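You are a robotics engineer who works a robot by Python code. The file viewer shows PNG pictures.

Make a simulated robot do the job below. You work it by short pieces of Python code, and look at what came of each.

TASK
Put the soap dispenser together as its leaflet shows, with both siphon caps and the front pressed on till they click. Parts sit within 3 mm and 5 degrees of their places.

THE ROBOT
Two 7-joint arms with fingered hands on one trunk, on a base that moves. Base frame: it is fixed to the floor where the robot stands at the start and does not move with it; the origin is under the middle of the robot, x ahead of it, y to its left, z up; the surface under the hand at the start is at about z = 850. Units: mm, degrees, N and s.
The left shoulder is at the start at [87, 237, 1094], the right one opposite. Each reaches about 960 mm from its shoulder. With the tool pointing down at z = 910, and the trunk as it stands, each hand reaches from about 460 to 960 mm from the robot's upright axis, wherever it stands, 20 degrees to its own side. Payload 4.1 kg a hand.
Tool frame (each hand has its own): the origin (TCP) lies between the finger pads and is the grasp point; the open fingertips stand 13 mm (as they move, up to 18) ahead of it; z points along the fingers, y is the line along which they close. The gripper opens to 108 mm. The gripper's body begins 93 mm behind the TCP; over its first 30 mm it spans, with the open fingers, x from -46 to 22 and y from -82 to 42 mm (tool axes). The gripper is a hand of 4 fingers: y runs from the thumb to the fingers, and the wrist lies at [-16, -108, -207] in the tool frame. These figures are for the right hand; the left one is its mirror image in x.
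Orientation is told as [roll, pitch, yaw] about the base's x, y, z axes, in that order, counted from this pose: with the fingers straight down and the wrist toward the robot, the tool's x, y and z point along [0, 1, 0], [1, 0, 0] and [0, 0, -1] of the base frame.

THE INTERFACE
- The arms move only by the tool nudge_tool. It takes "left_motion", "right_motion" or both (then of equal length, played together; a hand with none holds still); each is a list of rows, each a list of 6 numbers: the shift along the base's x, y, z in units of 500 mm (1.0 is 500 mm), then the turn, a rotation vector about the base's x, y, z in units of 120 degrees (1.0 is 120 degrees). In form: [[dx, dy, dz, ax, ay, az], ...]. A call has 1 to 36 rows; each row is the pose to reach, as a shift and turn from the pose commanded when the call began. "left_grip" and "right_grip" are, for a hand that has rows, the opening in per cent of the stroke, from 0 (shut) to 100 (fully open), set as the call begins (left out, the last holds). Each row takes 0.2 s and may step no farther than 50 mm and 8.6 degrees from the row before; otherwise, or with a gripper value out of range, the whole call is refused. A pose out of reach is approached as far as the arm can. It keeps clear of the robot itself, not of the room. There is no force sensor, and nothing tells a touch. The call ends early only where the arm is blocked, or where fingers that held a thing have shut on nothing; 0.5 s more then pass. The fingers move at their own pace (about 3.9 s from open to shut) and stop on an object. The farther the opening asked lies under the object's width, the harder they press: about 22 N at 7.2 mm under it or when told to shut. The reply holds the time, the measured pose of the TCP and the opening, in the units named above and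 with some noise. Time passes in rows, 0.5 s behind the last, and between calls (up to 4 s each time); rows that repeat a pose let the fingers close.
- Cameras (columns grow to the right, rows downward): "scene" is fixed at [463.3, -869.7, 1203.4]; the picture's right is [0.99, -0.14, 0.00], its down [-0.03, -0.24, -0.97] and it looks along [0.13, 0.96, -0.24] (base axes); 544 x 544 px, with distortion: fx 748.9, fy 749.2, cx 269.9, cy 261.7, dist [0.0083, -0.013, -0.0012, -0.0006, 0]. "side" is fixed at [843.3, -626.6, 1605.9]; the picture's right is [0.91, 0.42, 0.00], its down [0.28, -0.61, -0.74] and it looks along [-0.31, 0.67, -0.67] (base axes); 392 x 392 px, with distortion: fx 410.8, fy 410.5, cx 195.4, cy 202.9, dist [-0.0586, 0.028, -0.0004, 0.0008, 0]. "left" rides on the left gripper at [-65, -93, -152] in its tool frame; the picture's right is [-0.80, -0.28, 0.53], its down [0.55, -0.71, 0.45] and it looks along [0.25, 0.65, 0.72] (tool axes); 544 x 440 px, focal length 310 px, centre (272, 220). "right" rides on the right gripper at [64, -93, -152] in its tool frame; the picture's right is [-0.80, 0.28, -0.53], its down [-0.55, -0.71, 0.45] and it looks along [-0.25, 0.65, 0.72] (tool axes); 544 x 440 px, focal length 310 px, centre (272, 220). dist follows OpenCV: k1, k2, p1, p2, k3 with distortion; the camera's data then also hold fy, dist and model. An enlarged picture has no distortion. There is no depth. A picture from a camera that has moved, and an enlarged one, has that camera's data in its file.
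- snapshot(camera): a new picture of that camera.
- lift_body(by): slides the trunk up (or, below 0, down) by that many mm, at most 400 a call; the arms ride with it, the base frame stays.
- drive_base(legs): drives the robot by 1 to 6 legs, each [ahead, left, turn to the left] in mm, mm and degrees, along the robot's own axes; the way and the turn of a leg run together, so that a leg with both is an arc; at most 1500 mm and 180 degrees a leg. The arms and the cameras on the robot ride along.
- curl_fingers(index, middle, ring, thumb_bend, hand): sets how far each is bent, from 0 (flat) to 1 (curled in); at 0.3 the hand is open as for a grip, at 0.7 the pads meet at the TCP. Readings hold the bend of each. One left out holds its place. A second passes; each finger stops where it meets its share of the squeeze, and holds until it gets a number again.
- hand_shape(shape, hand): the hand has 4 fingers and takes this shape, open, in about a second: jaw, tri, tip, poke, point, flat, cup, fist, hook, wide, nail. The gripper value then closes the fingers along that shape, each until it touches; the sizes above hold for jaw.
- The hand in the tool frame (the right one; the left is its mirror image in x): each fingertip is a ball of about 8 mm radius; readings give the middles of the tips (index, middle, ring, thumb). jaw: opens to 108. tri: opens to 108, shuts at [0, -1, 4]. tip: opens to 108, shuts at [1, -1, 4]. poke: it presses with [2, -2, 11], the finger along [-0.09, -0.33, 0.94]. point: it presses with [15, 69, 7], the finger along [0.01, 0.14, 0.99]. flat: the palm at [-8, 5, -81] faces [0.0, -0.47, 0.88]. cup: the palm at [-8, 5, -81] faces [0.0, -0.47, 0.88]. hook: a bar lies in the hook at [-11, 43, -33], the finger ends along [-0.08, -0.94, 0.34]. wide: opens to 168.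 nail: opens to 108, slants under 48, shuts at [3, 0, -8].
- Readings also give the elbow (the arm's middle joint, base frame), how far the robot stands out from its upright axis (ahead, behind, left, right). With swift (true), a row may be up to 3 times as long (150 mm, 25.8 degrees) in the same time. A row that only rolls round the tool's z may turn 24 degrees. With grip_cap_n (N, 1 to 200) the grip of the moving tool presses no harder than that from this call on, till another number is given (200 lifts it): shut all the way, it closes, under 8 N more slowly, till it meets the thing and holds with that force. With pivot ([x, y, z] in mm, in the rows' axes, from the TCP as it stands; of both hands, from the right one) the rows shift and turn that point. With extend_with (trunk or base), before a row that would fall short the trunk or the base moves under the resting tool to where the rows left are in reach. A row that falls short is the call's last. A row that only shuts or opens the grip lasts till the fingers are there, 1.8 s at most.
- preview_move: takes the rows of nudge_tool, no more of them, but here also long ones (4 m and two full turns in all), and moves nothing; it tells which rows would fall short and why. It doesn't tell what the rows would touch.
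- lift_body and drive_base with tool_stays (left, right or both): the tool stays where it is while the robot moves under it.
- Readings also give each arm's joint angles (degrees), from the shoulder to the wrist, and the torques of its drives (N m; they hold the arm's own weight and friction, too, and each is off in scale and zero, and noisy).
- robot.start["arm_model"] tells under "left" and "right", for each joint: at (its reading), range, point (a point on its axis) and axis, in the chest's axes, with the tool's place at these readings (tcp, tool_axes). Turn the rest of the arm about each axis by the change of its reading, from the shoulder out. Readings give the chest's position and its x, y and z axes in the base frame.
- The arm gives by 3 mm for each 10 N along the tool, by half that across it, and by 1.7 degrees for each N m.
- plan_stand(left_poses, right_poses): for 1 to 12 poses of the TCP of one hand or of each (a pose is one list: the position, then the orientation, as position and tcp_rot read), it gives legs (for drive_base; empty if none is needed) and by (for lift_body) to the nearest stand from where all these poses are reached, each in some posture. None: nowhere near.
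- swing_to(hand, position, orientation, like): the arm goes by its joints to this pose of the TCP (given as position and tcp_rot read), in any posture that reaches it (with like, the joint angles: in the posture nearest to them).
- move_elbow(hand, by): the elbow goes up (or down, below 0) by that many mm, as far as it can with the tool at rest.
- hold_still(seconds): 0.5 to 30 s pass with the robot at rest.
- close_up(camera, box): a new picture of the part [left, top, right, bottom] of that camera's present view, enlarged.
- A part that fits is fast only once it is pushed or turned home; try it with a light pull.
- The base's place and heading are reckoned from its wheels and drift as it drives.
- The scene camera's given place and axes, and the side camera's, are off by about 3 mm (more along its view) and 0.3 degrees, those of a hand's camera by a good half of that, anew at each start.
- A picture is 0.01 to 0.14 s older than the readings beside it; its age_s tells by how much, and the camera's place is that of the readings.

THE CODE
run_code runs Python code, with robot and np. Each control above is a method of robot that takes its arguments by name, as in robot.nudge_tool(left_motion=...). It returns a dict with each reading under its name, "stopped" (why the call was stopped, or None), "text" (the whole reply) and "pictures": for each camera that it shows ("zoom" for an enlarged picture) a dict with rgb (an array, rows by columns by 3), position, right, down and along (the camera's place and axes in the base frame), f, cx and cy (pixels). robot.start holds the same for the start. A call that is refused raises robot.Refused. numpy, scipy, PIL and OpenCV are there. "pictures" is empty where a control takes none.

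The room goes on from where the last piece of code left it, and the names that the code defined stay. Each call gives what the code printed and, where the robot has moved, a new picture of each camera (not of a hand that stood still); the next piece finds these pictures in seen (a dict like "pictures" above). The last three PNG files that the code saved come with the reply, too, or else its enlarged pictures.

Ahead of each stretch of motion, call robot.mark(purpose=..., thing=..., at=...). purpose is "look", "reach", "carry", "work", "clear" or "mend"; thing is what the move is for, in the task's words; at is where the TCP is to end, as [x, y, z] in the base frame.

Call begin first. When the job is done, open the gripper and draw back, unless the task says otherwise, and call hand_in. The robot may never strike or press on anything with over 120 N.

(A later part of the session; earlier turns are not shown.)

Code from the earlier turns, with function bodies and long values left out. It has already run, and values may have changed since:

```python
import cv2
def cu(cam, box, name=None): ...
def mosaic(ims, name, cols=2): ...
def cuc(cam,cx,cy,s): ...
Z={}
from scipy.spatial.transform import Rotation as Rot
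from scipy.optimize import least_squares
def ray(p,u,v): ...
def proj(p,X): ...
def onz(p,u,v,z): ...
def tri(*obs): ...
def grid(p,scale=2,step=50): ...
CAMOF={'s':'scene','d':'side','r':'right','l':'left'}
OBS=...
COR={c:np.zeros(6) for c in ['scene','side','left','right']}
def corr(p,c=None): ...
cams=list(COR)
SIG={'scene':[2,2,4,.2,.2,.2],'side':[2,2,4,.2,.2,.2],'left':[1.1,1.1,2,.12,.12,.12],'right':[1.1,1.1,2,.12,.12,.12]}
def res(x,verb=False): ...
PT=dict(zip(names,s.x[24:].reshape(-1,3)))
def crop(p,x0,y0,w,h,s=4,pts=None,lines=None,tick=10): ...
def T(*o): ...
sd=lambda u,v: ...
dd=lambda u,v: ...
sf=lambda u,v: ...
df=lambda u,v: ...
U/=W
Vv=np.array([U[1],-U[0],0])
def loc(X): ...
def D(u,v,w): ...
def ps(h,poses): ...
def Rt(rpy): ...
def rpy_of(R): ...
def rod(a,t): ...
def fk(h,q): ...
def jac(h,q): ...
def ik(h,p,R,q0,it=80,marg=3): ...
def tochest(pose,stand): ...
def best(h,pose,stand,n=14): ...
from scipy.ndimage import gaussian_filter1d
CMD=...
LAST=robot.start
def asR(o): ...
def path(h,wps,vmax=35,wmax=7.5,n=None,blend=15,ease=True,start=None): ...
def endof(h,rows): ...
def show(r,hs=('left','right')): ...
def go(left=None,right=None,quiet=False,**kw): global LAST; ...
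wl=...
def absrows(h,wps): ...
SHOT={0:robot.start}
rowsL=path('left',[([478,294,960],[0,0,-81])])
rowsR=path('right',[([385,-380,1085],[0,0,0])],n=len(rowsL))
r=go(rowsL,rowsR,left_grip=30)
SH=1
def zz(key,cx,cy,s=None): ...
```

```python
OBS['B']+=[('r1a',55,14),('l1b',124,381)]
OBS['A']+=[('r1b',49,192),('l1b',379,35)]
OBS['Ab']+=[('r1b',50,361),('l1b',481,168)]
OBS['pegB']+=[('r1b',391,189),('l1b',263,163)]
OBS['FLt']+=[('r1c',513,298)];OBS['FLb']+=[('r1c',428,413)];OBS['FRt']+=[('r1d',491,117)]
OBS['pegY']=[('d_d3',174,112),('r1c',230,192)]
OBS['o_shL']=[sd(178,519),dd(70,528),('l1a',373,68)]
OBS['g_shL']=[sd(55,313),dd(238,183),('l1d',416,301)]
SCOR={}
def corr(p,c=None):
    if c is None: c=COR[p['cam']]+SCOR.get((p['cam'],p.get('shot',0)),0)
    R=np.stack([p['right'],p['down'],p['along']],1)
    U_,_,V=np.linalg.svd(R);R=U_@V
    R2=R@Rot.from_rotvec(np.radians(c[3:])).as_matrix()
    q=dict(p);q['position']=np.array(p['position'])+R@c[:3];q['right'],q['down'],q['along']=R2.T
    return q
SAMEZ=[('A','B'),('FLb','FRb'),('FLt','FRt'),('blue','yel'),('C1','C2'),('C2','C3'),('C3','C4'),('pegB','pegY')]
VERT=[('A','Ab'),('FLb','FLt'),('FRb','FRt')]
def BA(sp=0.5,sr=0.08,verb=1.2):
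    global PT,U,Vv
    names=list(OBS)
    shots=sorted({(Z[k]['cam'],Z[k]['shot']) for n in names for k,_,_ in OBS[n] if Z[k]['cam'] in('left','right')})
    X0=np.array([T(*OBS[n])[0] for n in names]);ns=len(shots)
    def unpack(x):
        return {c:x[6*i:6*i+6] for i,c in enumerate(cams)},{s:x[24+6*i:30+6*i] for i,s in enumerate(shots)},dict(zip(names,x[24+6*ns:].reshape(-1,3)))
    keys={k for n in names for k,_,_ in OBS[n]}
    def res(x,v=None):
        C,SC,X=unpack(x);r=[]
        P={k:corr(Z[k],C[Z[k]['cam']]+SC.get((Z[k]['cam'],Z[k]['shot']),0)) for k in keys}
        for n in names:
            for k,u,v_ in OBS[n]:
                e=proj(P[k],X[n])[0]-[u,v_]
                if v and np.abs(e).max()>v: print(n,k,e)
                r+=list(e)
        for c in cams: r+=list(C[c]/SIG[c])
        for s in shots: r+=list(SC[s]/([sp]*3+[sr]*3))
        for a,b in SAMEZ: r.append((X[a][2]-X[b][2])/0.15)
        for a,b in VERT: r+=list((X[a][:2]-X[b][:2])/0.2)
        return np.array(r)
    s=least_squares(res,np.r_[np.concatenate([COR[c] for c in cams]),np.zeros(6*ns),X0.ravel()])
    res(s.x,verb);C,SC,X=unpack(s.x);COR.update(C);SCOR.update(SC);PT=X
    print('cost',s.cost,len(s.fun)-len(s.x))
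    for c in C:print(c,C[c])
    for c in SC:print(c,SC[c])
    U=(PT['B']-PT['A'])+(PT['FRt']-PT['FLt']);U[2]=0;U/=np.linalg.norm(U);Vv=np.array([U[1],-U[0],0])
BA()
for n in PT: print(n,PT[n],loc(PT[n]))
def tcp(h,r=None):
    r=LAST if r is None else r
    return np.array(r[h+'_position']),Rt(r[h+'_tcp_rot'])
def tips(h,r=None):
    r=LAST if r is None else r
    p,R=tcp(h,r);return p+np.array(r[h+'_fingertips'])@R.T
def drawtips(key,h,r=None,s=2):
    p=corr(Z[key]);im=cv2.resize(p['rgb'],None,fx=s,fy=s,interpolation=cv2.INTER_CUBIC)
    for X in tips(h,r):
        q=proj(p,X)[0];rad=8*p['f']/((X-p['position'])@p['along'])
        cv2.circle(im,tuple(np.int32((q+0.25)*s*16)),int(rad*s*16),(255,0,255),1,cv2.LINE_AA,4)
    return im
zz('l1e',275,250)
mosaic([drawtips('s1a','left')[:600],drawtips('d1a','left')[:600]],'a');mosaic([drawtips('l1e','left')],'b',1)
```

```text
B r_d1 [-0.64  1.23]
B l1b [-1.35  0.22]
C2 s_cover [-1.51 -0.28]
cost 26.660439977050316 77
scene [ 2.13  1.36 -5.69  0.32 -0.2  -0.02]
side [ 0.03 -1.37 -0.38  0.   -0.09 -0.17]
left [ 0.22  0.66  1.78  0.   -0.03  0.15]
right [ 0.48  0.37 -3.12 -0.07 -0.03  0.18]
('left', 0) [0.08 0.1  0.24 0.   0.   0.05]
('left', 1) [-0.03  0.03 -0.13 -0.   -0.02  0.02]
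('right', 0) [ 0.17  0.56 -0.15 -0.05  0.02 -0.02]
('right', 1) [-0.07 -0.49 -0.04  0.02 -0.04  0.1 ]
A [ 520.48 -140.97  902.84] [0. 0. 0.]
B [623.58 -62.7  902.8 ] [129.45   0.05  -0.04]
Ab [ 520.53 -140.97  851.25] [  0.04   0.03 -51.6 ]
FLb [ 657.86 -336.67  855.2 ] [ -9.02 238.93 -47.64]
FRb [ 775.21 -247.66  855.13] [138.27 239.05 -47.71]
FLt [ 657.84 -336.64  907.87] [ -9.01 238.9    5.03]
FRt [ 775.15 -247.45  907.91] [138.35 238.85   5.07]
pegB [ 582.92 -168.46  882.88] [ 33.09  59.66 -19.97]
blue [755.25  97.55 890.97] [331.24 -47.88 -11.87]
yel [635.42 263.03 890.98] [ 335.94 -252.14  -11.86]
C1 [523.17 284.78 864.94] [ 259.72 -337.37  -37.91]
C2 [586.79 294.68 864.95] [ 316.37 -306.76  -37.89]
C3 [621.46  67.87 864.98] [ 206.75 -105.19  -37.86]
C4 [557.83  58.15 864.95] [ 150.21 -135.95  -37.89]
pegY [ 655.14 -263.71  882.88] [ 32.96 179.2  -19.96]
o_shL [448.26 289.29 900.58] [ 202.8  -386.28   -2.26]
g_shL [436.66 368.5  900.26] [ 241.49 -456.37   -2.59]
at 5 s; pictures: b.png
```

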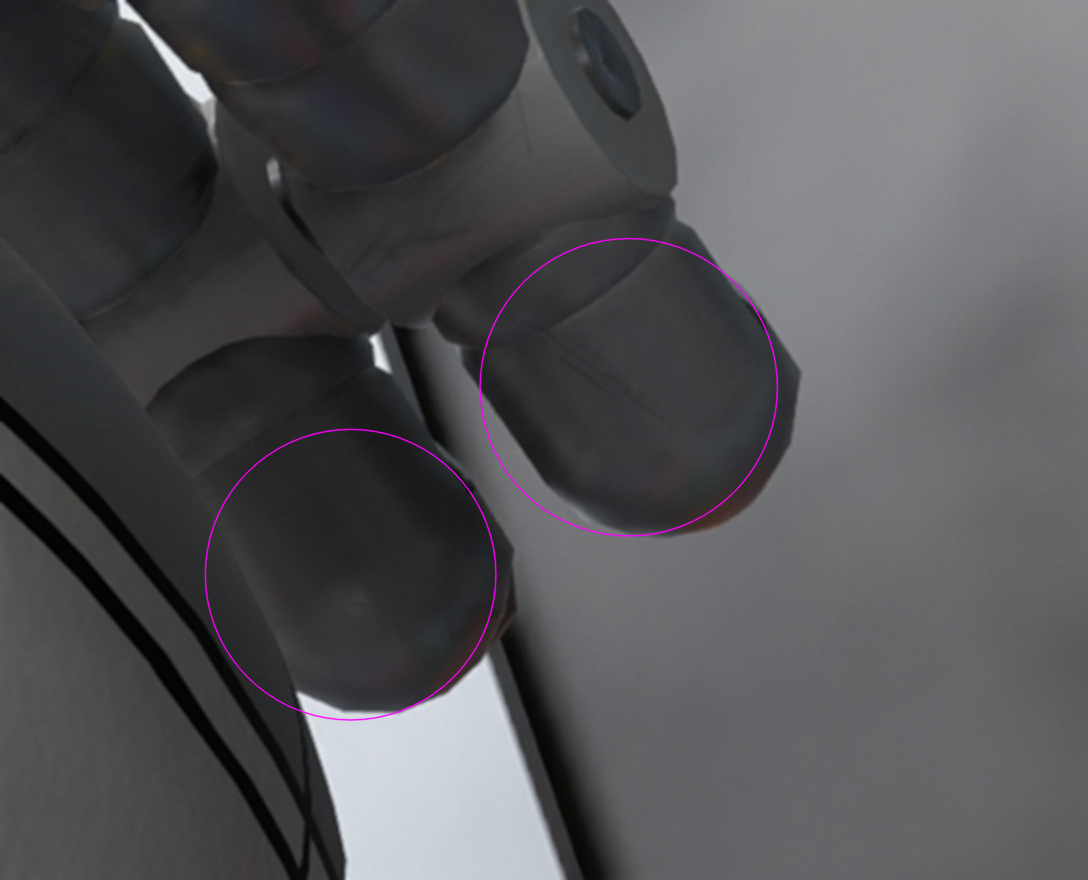

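View /workdir/runs/start0/a.png

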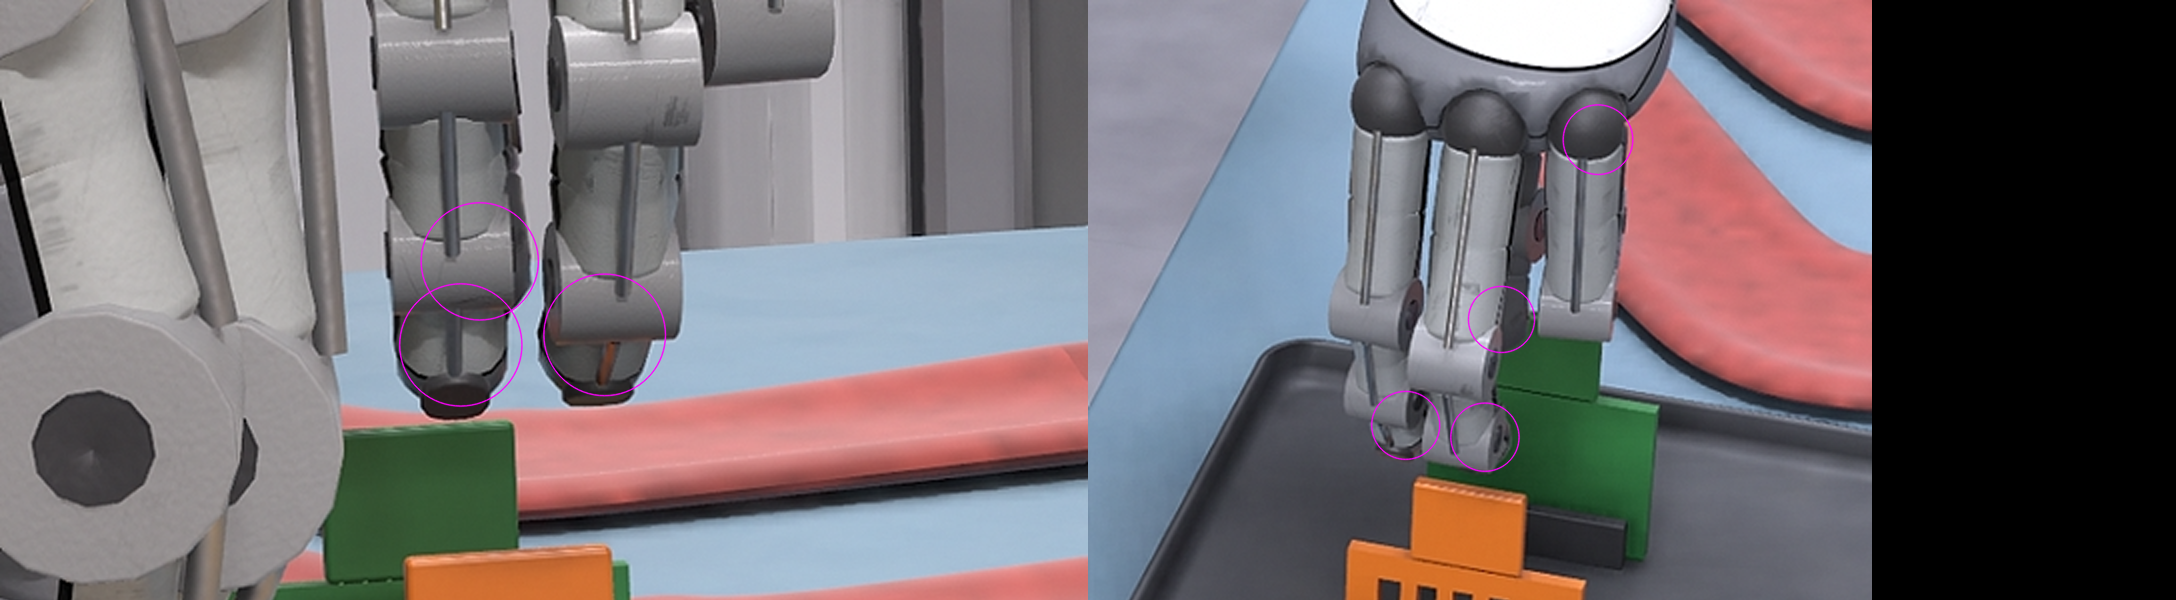

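```python
Q={
'o_shL':T(sd(178,519),dd(70,528)),'o_shR':T(sd(848,472),dd(544,608)),
'o_tabL':T(sd(350,268),dd(202,400)),'o_tabR':T(sd(661,246),dd(427,436)),
'o_botL':T(sd(201,1011),dd(57,826)),'o_botR':T(sd(864,956),dd(523,910)),
'g_shL':T(sd(55,313),dd(238,183)),'g_shR':T(sd(689,269),dd(693,256)),
'g_tabL':T(sd(218,74),dd(367,56)),'g_tabR':T(sd(513,55),dd(580,88)),
'oh_botL':T(sd(264,1039),dd(87,864)),'oh_botR':T(sd(819,993),dd(474,934)),
}
for k,v in Q.items(): print(k,v)
print('thick',onz(corr(Z['l1a']),386,99,900.4)-onz(corr(Z['l1a']),373,68,900.6),onz(corr(Z['l1d']),440,350,900.2)-onz(corr(Z['l1d']),416,301,900.3))
print('g bot',onz(corr(Z['l1d']),478,277,856.5),onz(corr(Z['l1d']),499,316,856.5), onz(corr(Z['d_div']),*dd(668,549)[1:],856.5))
print('g holder inner',onz(corr(Z['l1d']),408,286,868),onz(corr(Z['l1d']),446,352,868))
print('o holder inner',onz(corr(Z['l1a']),436,174,868),onz(corr(Z['l1a']),114,343,868))
```

```text
o_shL (array([448.27, 289.2 , 900.68]), [0.14, 0.14])
o_shR (array([507.2 , 298.61, 900.5 ]), [0.18, 0.18])
o_tabL (array([463.89, 292.57, 922.04]), [0.18, 0.18])
o_tabR (array([491.27, 297.44, 921.9 ]), [0.07, 0.07])
o_botL (array([448.57, 286.73, 856.56]), [0.39, 0.39])
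o_botR (array([507.61, 296.25, 856.25]), [0.07, 0.07])
g_shL (array([436.53, 368.52, 900.26]), [0.09, 0.09])
g_shR (array([495.65, 377.68, 900.34]), [0.09, 0.09])
g_tabL (array([452.33, 371.6 , 921.92]), [0.07, 0.07])
g_tabR (array([479.66, 376.06, 921.96]), [0.17, 0.17])
oh_botL (array([454.1 , 283.53, 854.66]), [0.3, 0.3])
oh_botR (array([503.28, 291.12, 854.55]), [0.16, 0.16])
thick [-0.19  3.95 -0.2 ] [-0.39  3.8  -0.1 ]
g bot [437.2  366.61 856.5 ] [436.71 370.28 856.5 ] [495.81 375.34 856.5 ]
g holder inner [442.49 366.41 868.  ] [441.32 372.43 868.  ]
o holder inner [452.49 292.61 868.  ] [502.16 299.44 868.  ]
at 5 s; pictures: none, as the robot has not moved
```

```python
for h in CMD: CMD[h]=(np.array(LAST[h+'_position'],float),CMD[h][1])
HOLD=lambda n:[[0,0,0,0,0,0]]*n
r=go(path('left',[([477.6,294.3,916],None)],vmax=20),left_grip=18)
r=go(HOLD(1),left_grip=0)
SH=2;SHOT[2]=LAST
mosaic([zz('s2a',184,265,92),zz('d2a',216,148),zz('l2a',300,290,140)],'a',3)
```

```text
t 6.0 stopped None base [-0.5, 2.0, -0.1] chest [2.7, -0.1, 1085.1]
left [477.5, 294.2, 914.8] [-0.1, 0.0, -81.0] cmd [477.6 294.3 916. ] [  0.   0. -81.] open 18.8 tri
   tips [[-8.8, 17.1, 5.7], [10.0, 16.6, 5.7], [26.3, -7.5, -59.9], [1.2, -17.7, 2.5]] bend [0.62, 0.63, 0.95, 0.63]
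   q [26.6, 67.7, -3.3, 128.8, 106.1, -86.1, -24.8] tau [13.98, 13.11, 9.77, 0.68, -0.35, 0.71, -0.15] elbow [215.6, 578.9, 975.9]
t 7.5 stopped None base [-0.5, 2.0, -0.1] chest [2.8, -0.2, 1085.1]
left [477.6, 294.1, 915.0] [0.0, 0.0, -81.1] cmd [477.6 294.3 916. ] [  0.   0. -81.] open 0.0 tri
   tips [[-12.8, 4.7, 3.7], [13.9, 7.0, 3.0], [27.7, -8.2, -64.0], [-1.4, -8.1, 2.7]] bend [0.7, 0.7, 0.98, 0.7]
   q [26.6, 67.7, -3.3, 128.8, 106.1, -86.1, -24.8] tau [13.74, 12.72, 9.9, 0.54, -0.43, 0.63, -0.07] elbow [215.6, 578.9, 975.9]
at 8 s; pictures: scene, left, side, a.png
```

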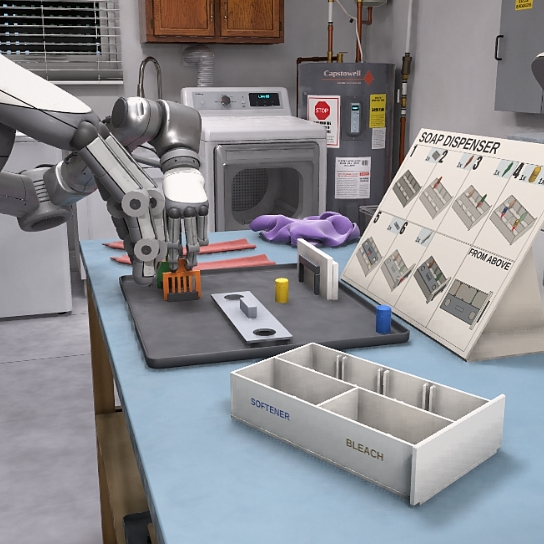

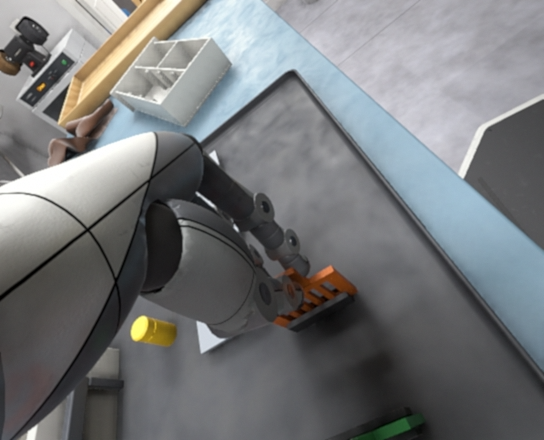

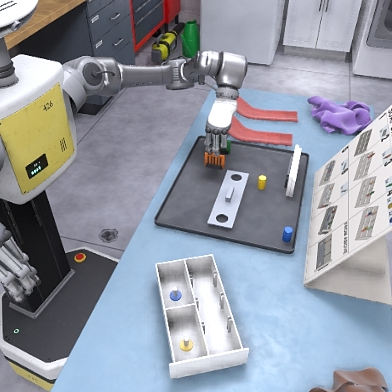

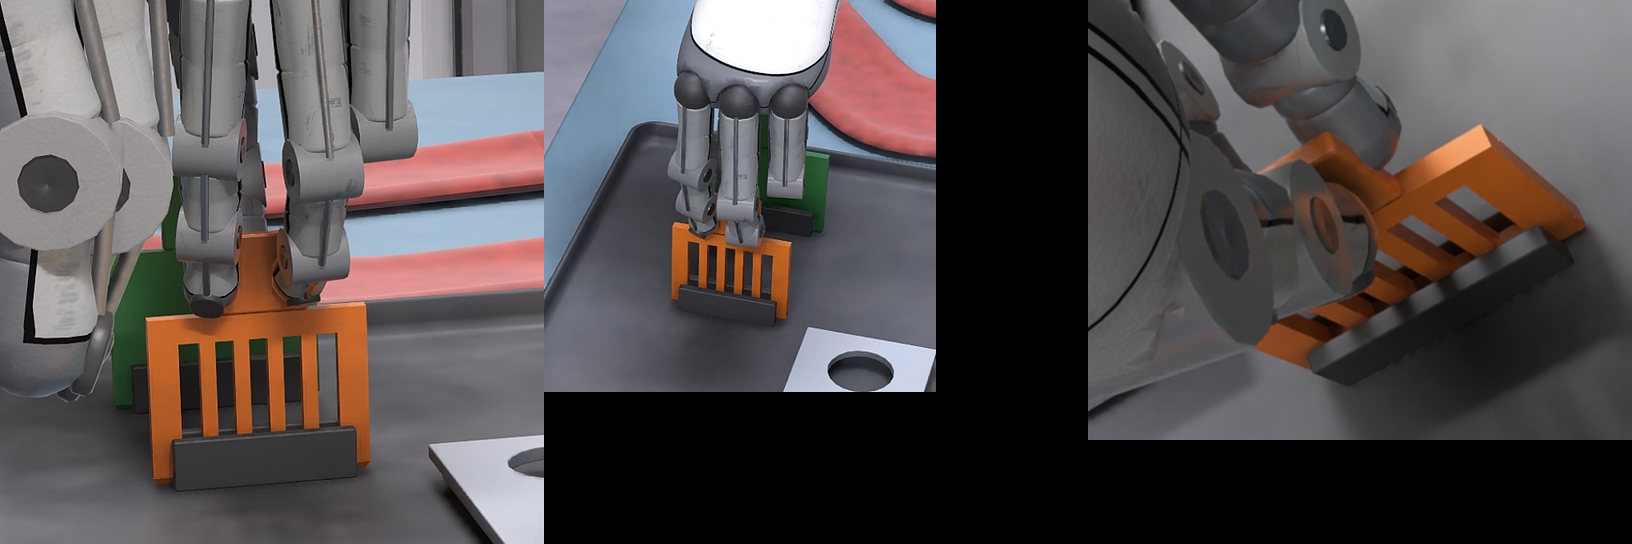

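```python
robot.mark(purpose='carry',thing='orange divider',at=[float(x) for x in D(96.4,49.7,13)])
r=go(path('left',[([477.6,294.0,924],None)],vmax=4,ease=False),left_grip=0,grip_cap_n=10)
SH=3;SHOT[3]=LAST
mosaic([zz('s3a',184,265,92),zz('d3a',216,148),zz('l3a',315,295,100)],'a',3)
```

```text
t 8.6 stopped None base [-0.5, 2.0, -0.1] chest [2.8, -0.0, 1085.1]
left [477.2, 293.8, 923.5] [0.0, 0.0, -81.2] cmd [477.6 294.  924. ] [  0.   0. -81.] open 0.0 tri
   tips [[-8.2, -1.2, 1.8], [10.0, 9.8, 6.4], [26.5, -4.5, -70.6], [-2.3, -5.4, 1.9]] bend [0.72, 0.67, 1.0, 0.71]
   q [27.5, 68.1, -3.0, 128.6, 107.1, -86.6, -24.5] tau [14.81, 12.43, 9.31, -0.05, -0.23, 0.68, 0.01] elbow [219.7, 581.1, 980.6]
at 9 s; pictures: scene, left, side, a.png
```

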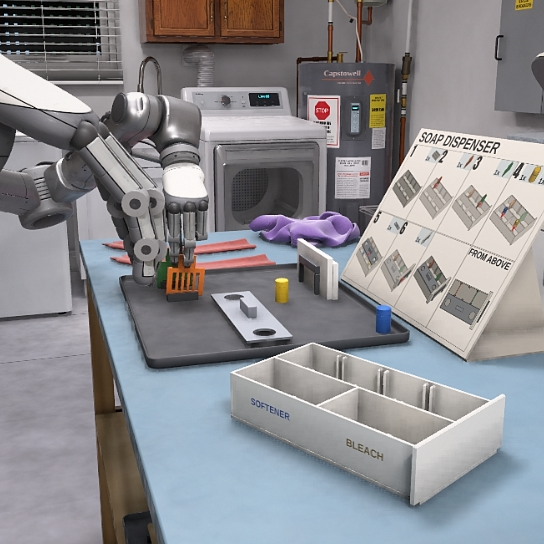

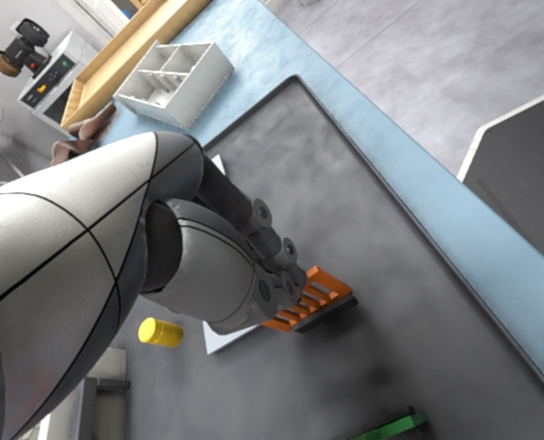

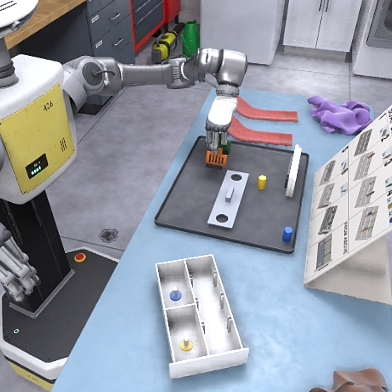

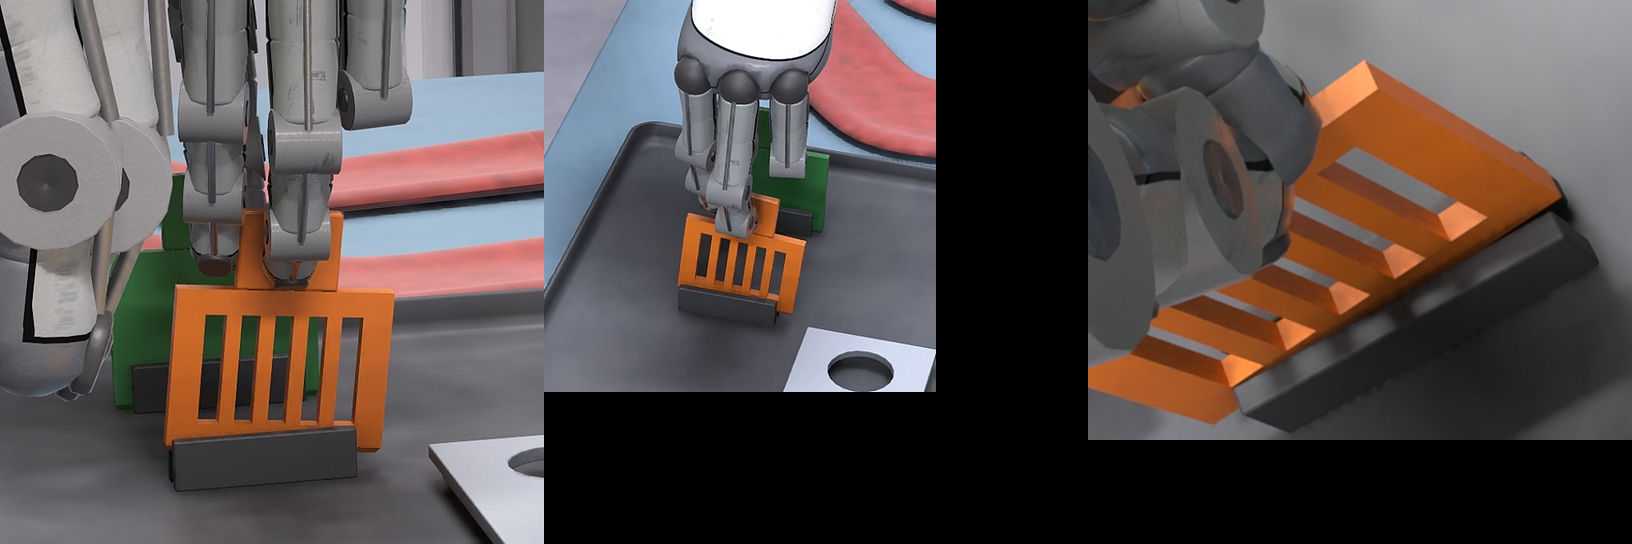

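```python
robot.mark(purpose='mend',thing='orange divider',at=[482,295,917])
r=go(path('left',[([477.6,294.0,918],None)],vmax=4,ease=False),quiet=True)
r=go(HOLD(1),left_grip=20)
SH=4;SHOT[4]=LAST
mosaic([grid(zz('s4a',184,275,92)),grid(zz('d4a',216,148))],'a',2);mosaic([zz('l4a',315,295,100)],'b',1)
```

```text
t 11.2 stopped None base [-0.5, 2.0, -0.1] chest [2.7, -0.1, 1085.1]
left [476.7, 295.1, 917.2] [0.0, 0.0, -81.0] cmd [477.6 294.  918. ] [  0.   0. -81.] open 21.5 tri
   tips [[-9.0, 17.8, 4.3], [9.8, 19.1, 3.7], [27.4, -7.3, -59.5], [1.3, -19.5, 3.3]] bend [0.62, 0.62, 0.95, 0.62]
   q [26.8, 67.9, -3.2, 128.6, 106.4, -86.2, -24.9] tau [14.29, 13.44, 9.78, 0.34, -0.31, 0.66, -0.15] elbow [220.4, 579.5, 979.8]
at 11 s; pictures: scene, left, side, b.png
```

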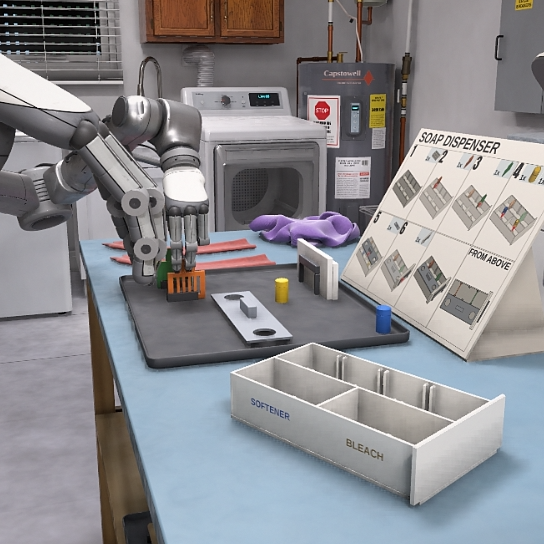

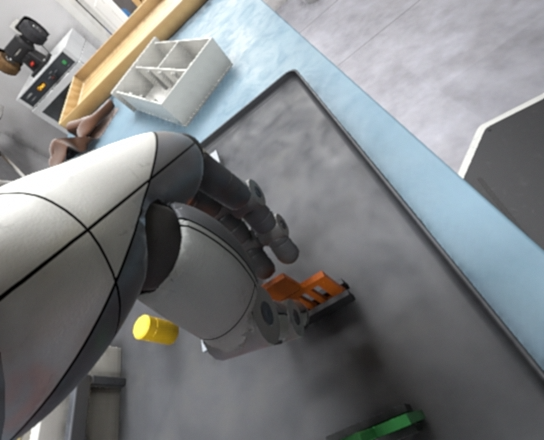

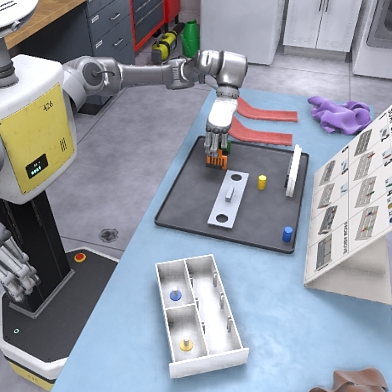

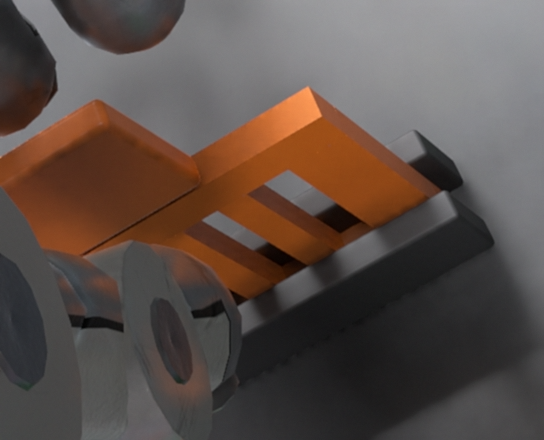

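View /workdir/runs/start0/a.png

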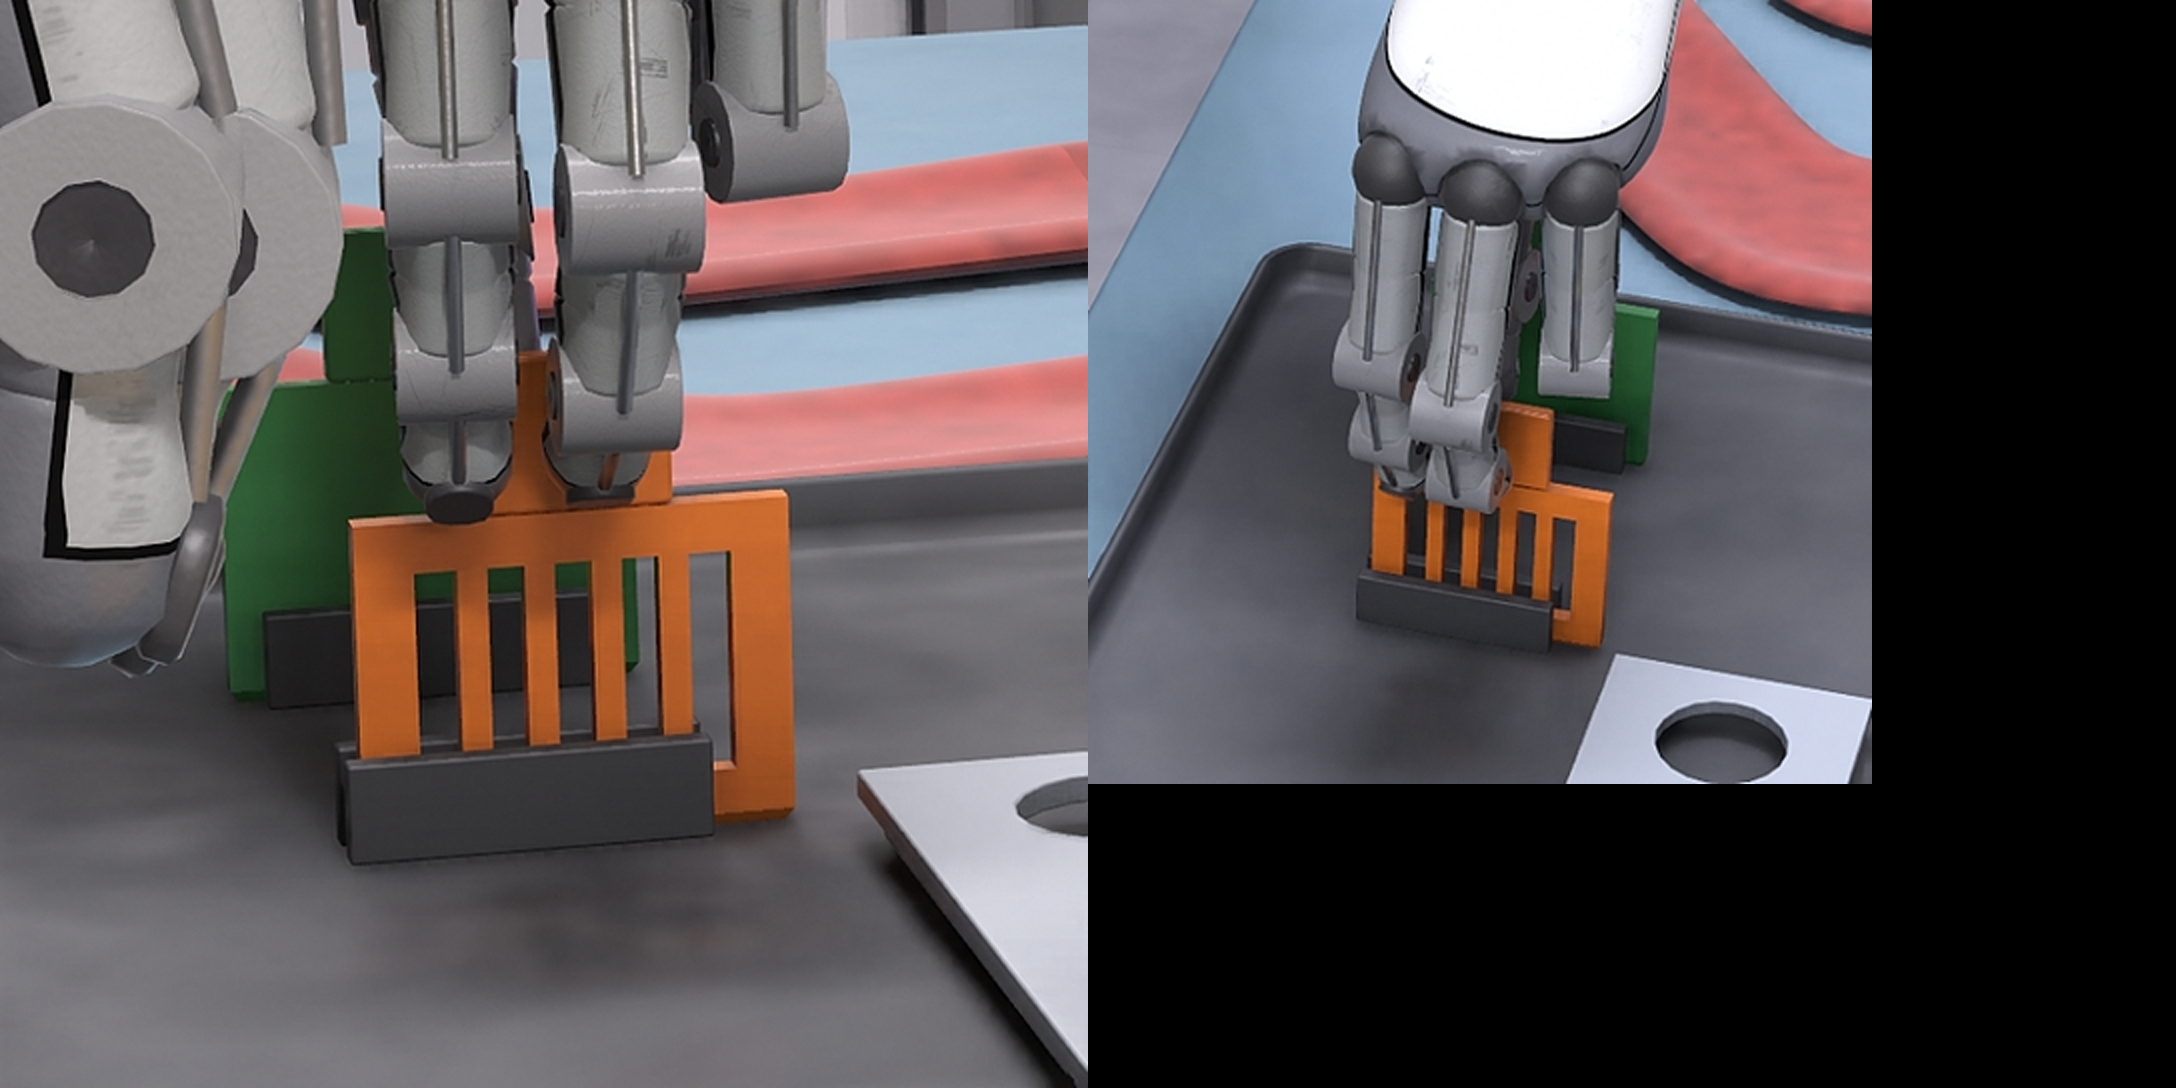

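```python
a=onz(corr(Z['l4a']),309,86,900.5);b=onz(corr(Z['l4a']),323,117,900.5);print(a,b)
e=np.array([np.cos(np.radians(9)),np.sin(np.radians(9)),0]);print((a+b)/2+e*29.85)
print(onz(corr(Z['l4a']),445,191,868))
```

```text
[455.85 289.77 900.5 ] [455.27 293.95 900.5 ]
[485.04 296.53 900.5 ]
[453.12 293.8  868.  ]
at 11 s; pictures: none, as the robot has not moved
```

```python
robot.mark(purpose='mend',thing='orange divider',at=[485.3,295.1,916])
r=go(path('left',[([485.4,295.0,916.8],None)],vmax=5,ease=False),left_grip=14,grip_cap_n=7)
r=go(HOLD(1),left_grip=0,grip_cap_n=7)
SH=5;SHOT[5]=LAST
mosaic([zz('s5a',186,270,92),zz('d5a',216,148),zz('l5a',315,295,100)],'c',3)
```

```text
t 12.0 stopped None base [-0.5, 2.0, -0.1] chest [2.9, -0.1, 1085.1]
left [486.1, 294.8, 916.5] [-0.1, 0.0, -81.1] cmd [485.4 295.  916.8] [  0.   0. -81.] open 14.8 tri
   tips [[-9.5, 14.5, 4.4], [9.5, 15.7, 4.3], [27.4, -7.3, -59.5], [0.2, -15.9, 2.3]] bend [0.64, 0.64, 0.95, 0.65]
   q [27.8, 67.3, -4.3, 127.3, 105.9, -86.5, -25.5] tau [14.39, 12.49, 9.76, 0.97, -0.39, 0.73, -0.14] elbow [225.6, 580.2, 976.9]
t 13.5 stopped None base [-0.5, 2.0, -0.1] chest [2.7, -0.2, 1085.1]
left [486.0, 294.7, 916.6] [0.0, 0.0, -81.0] cmd [485.4 295.  916.8] [  0.   0. -81.] open 0.0 tri
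   tips [[-9.1, 6.6, 4.7], [8.7, 7.8, 4.6], [27.5, -7.3, -65.6], [-1.1, -8.7, 2.8]] bend [0.69, 0.7, 0.99, 0.69]
   q [27.8, 67.3, -4.2, 127.4, 105.9, -86.5, -25.4] tau [14.63, 12.71, 9.72, 0.43, -0.31, 0.68, -0.1] elbow [223.1, 577.9, 978.6]
at 14 s; pictures: scene, left, side, c.png
```

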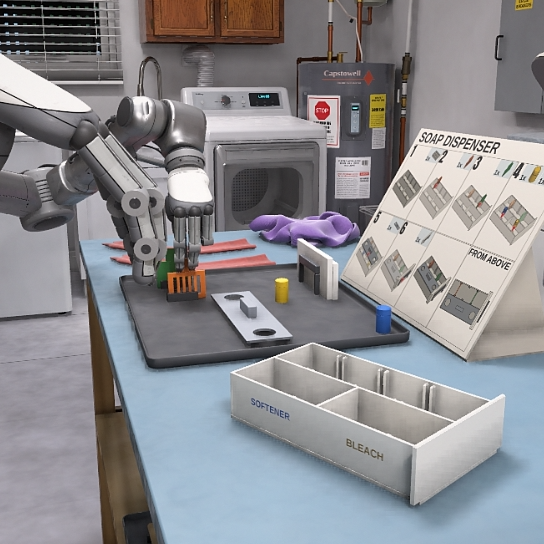

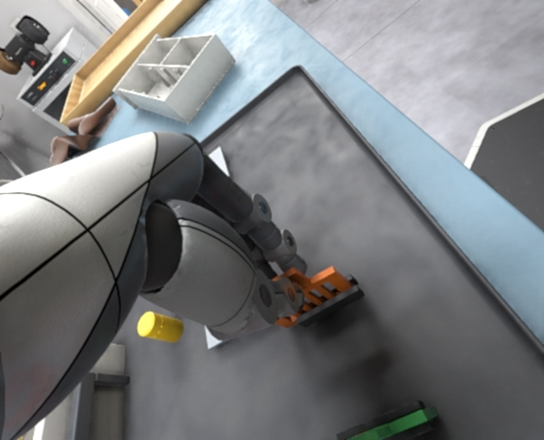

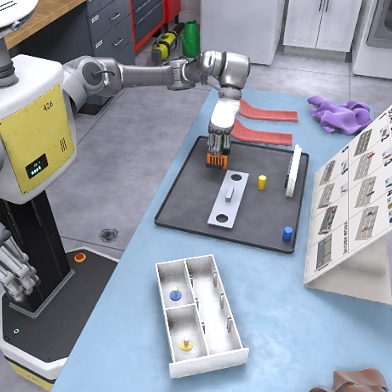

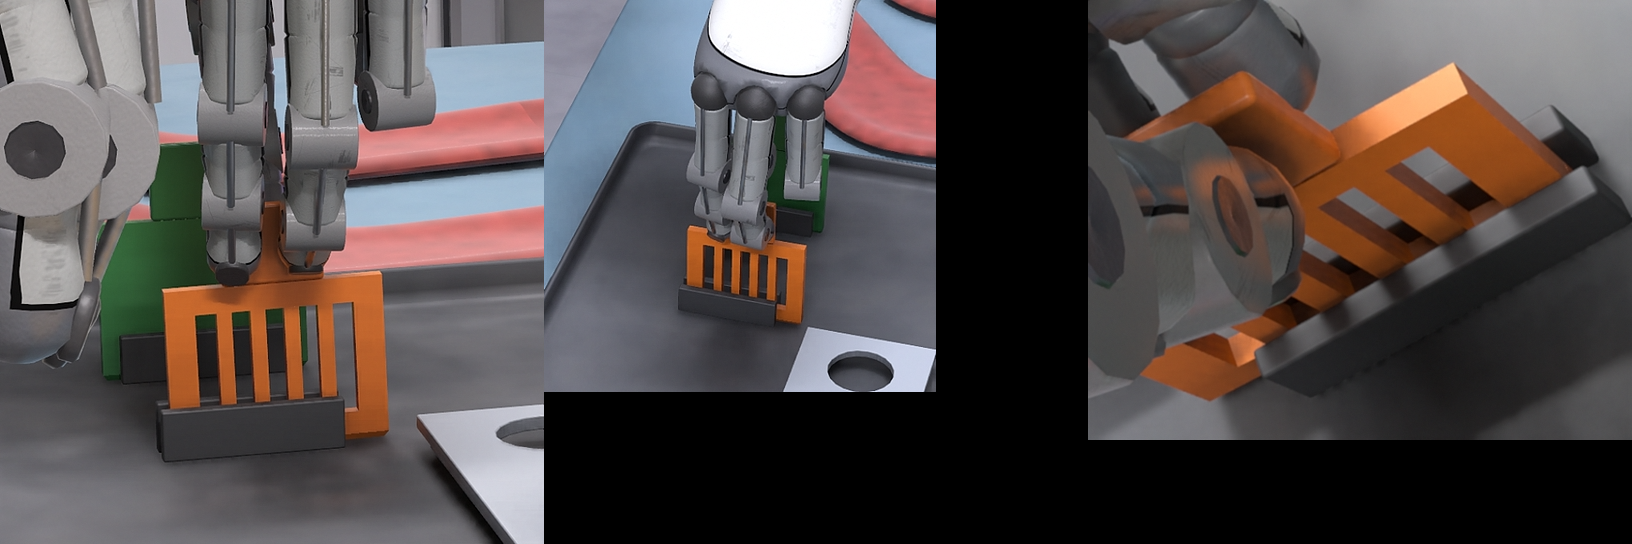

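```python
robot.mark(purpose='carry',thing='orange divider',at=[float(x) for x in D(96.4,49.7,14)])
r=go(path('left',[([485.4,295.0,945],None)],vmax=9))
SH=6;SHOT[6]=LAST
mosaic([zz('s6a',186,255,92),zz('d6a',216,140),zz('l6a',315,295,100)],'c',3)
```

```text
t 15.2 stopped None base [-0.5, 2.0, -0.1] chest [2.8, -0.1, 1085.1]
left [485.4, 295.9, 943.7] [0.0, 0.0, -81.1] cmd [485.4 295.  945. ] [  0.   0. -81.] open 0.0 tri
   tips [[-9.9, 4.5, 3.9], [9.3, 6.4, 4.1], [27.6, -5.0, -70.3], [-0.7, -5.1, 3.3]] bend [0.71, 0.7, 1.0, 0.71]
   q [30.7, 68.6, -3.2, 126.7, 108.9, -87.9, -23.9] tau [15.47, 13.25, 9.93, 0.11, -0.22, 0.67, -0.06] elbow [230.7, 582.6, 993.3]
at 15 s; pictures: scene, left, side, c.png
```

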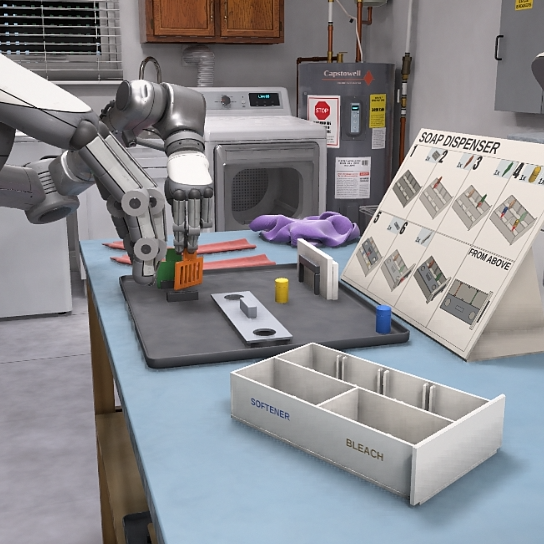

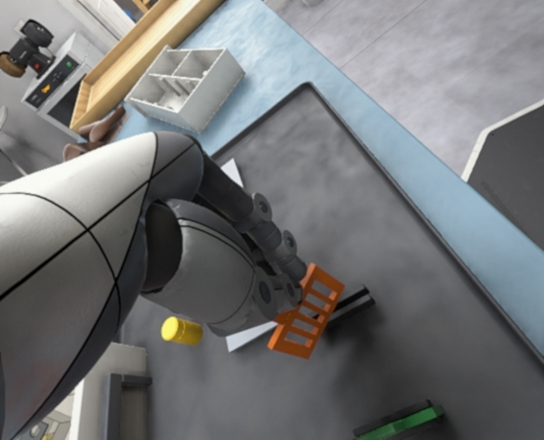

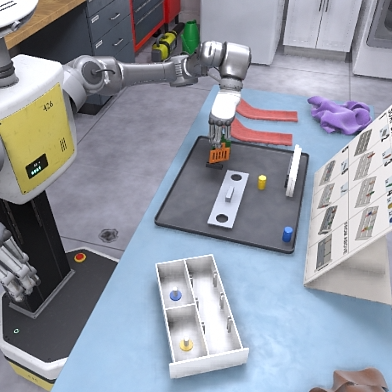

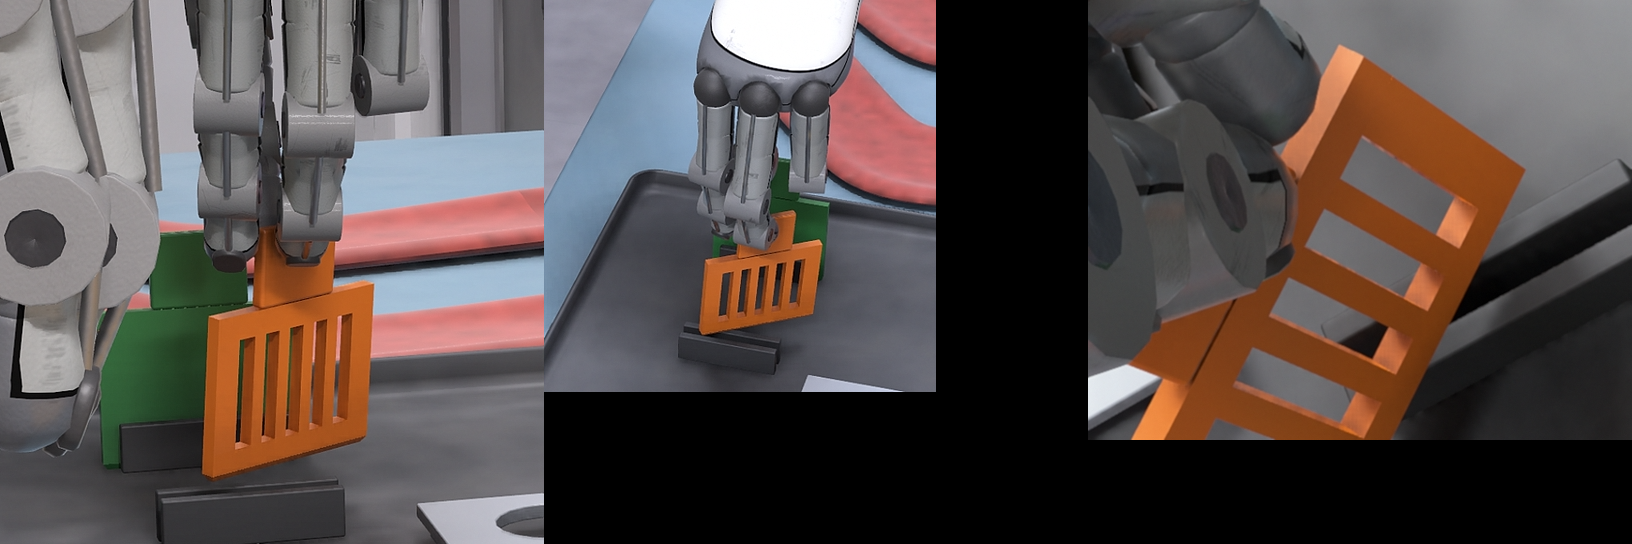

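```python
mosaic([drawtips('s5a','left',SHOT[5])[200:800,200:900],drawtips('s6a','left',SHOT[6])[200:1000,200:900]],'a',2)
zz('l6b',300,305,140)
mosaic([drawtips('l5a','left',SHOT[5]),drawtips('l6b','left',SHOT[6])],'b',2)
mosaic([drawtips('d5a','left',SHOT[5],4)[500:1400,400:1300],drawtips('d6a','left',SHOT[6],4)[500:1400,400:1300]],'c',2)
print(onz(corr(Z['l5a']),364,63,900.5),onz(corr(Z['l5a']),380,96,900.5))
print(T(('s5a',383,273),('d5a',262,247)),T(('s5a',164,292),('d5a',143,231)))
```

```text
[455.08 289.7  900.5 ] [454.47 294.1  900.5 ]
(array([514.79, 298.86, 901.61]), [0.45, 0.45]) (array([455.84, 287.68, 900.96]), [0.01, 0.01])
at 15 s; pictures: a.png, c.png
```

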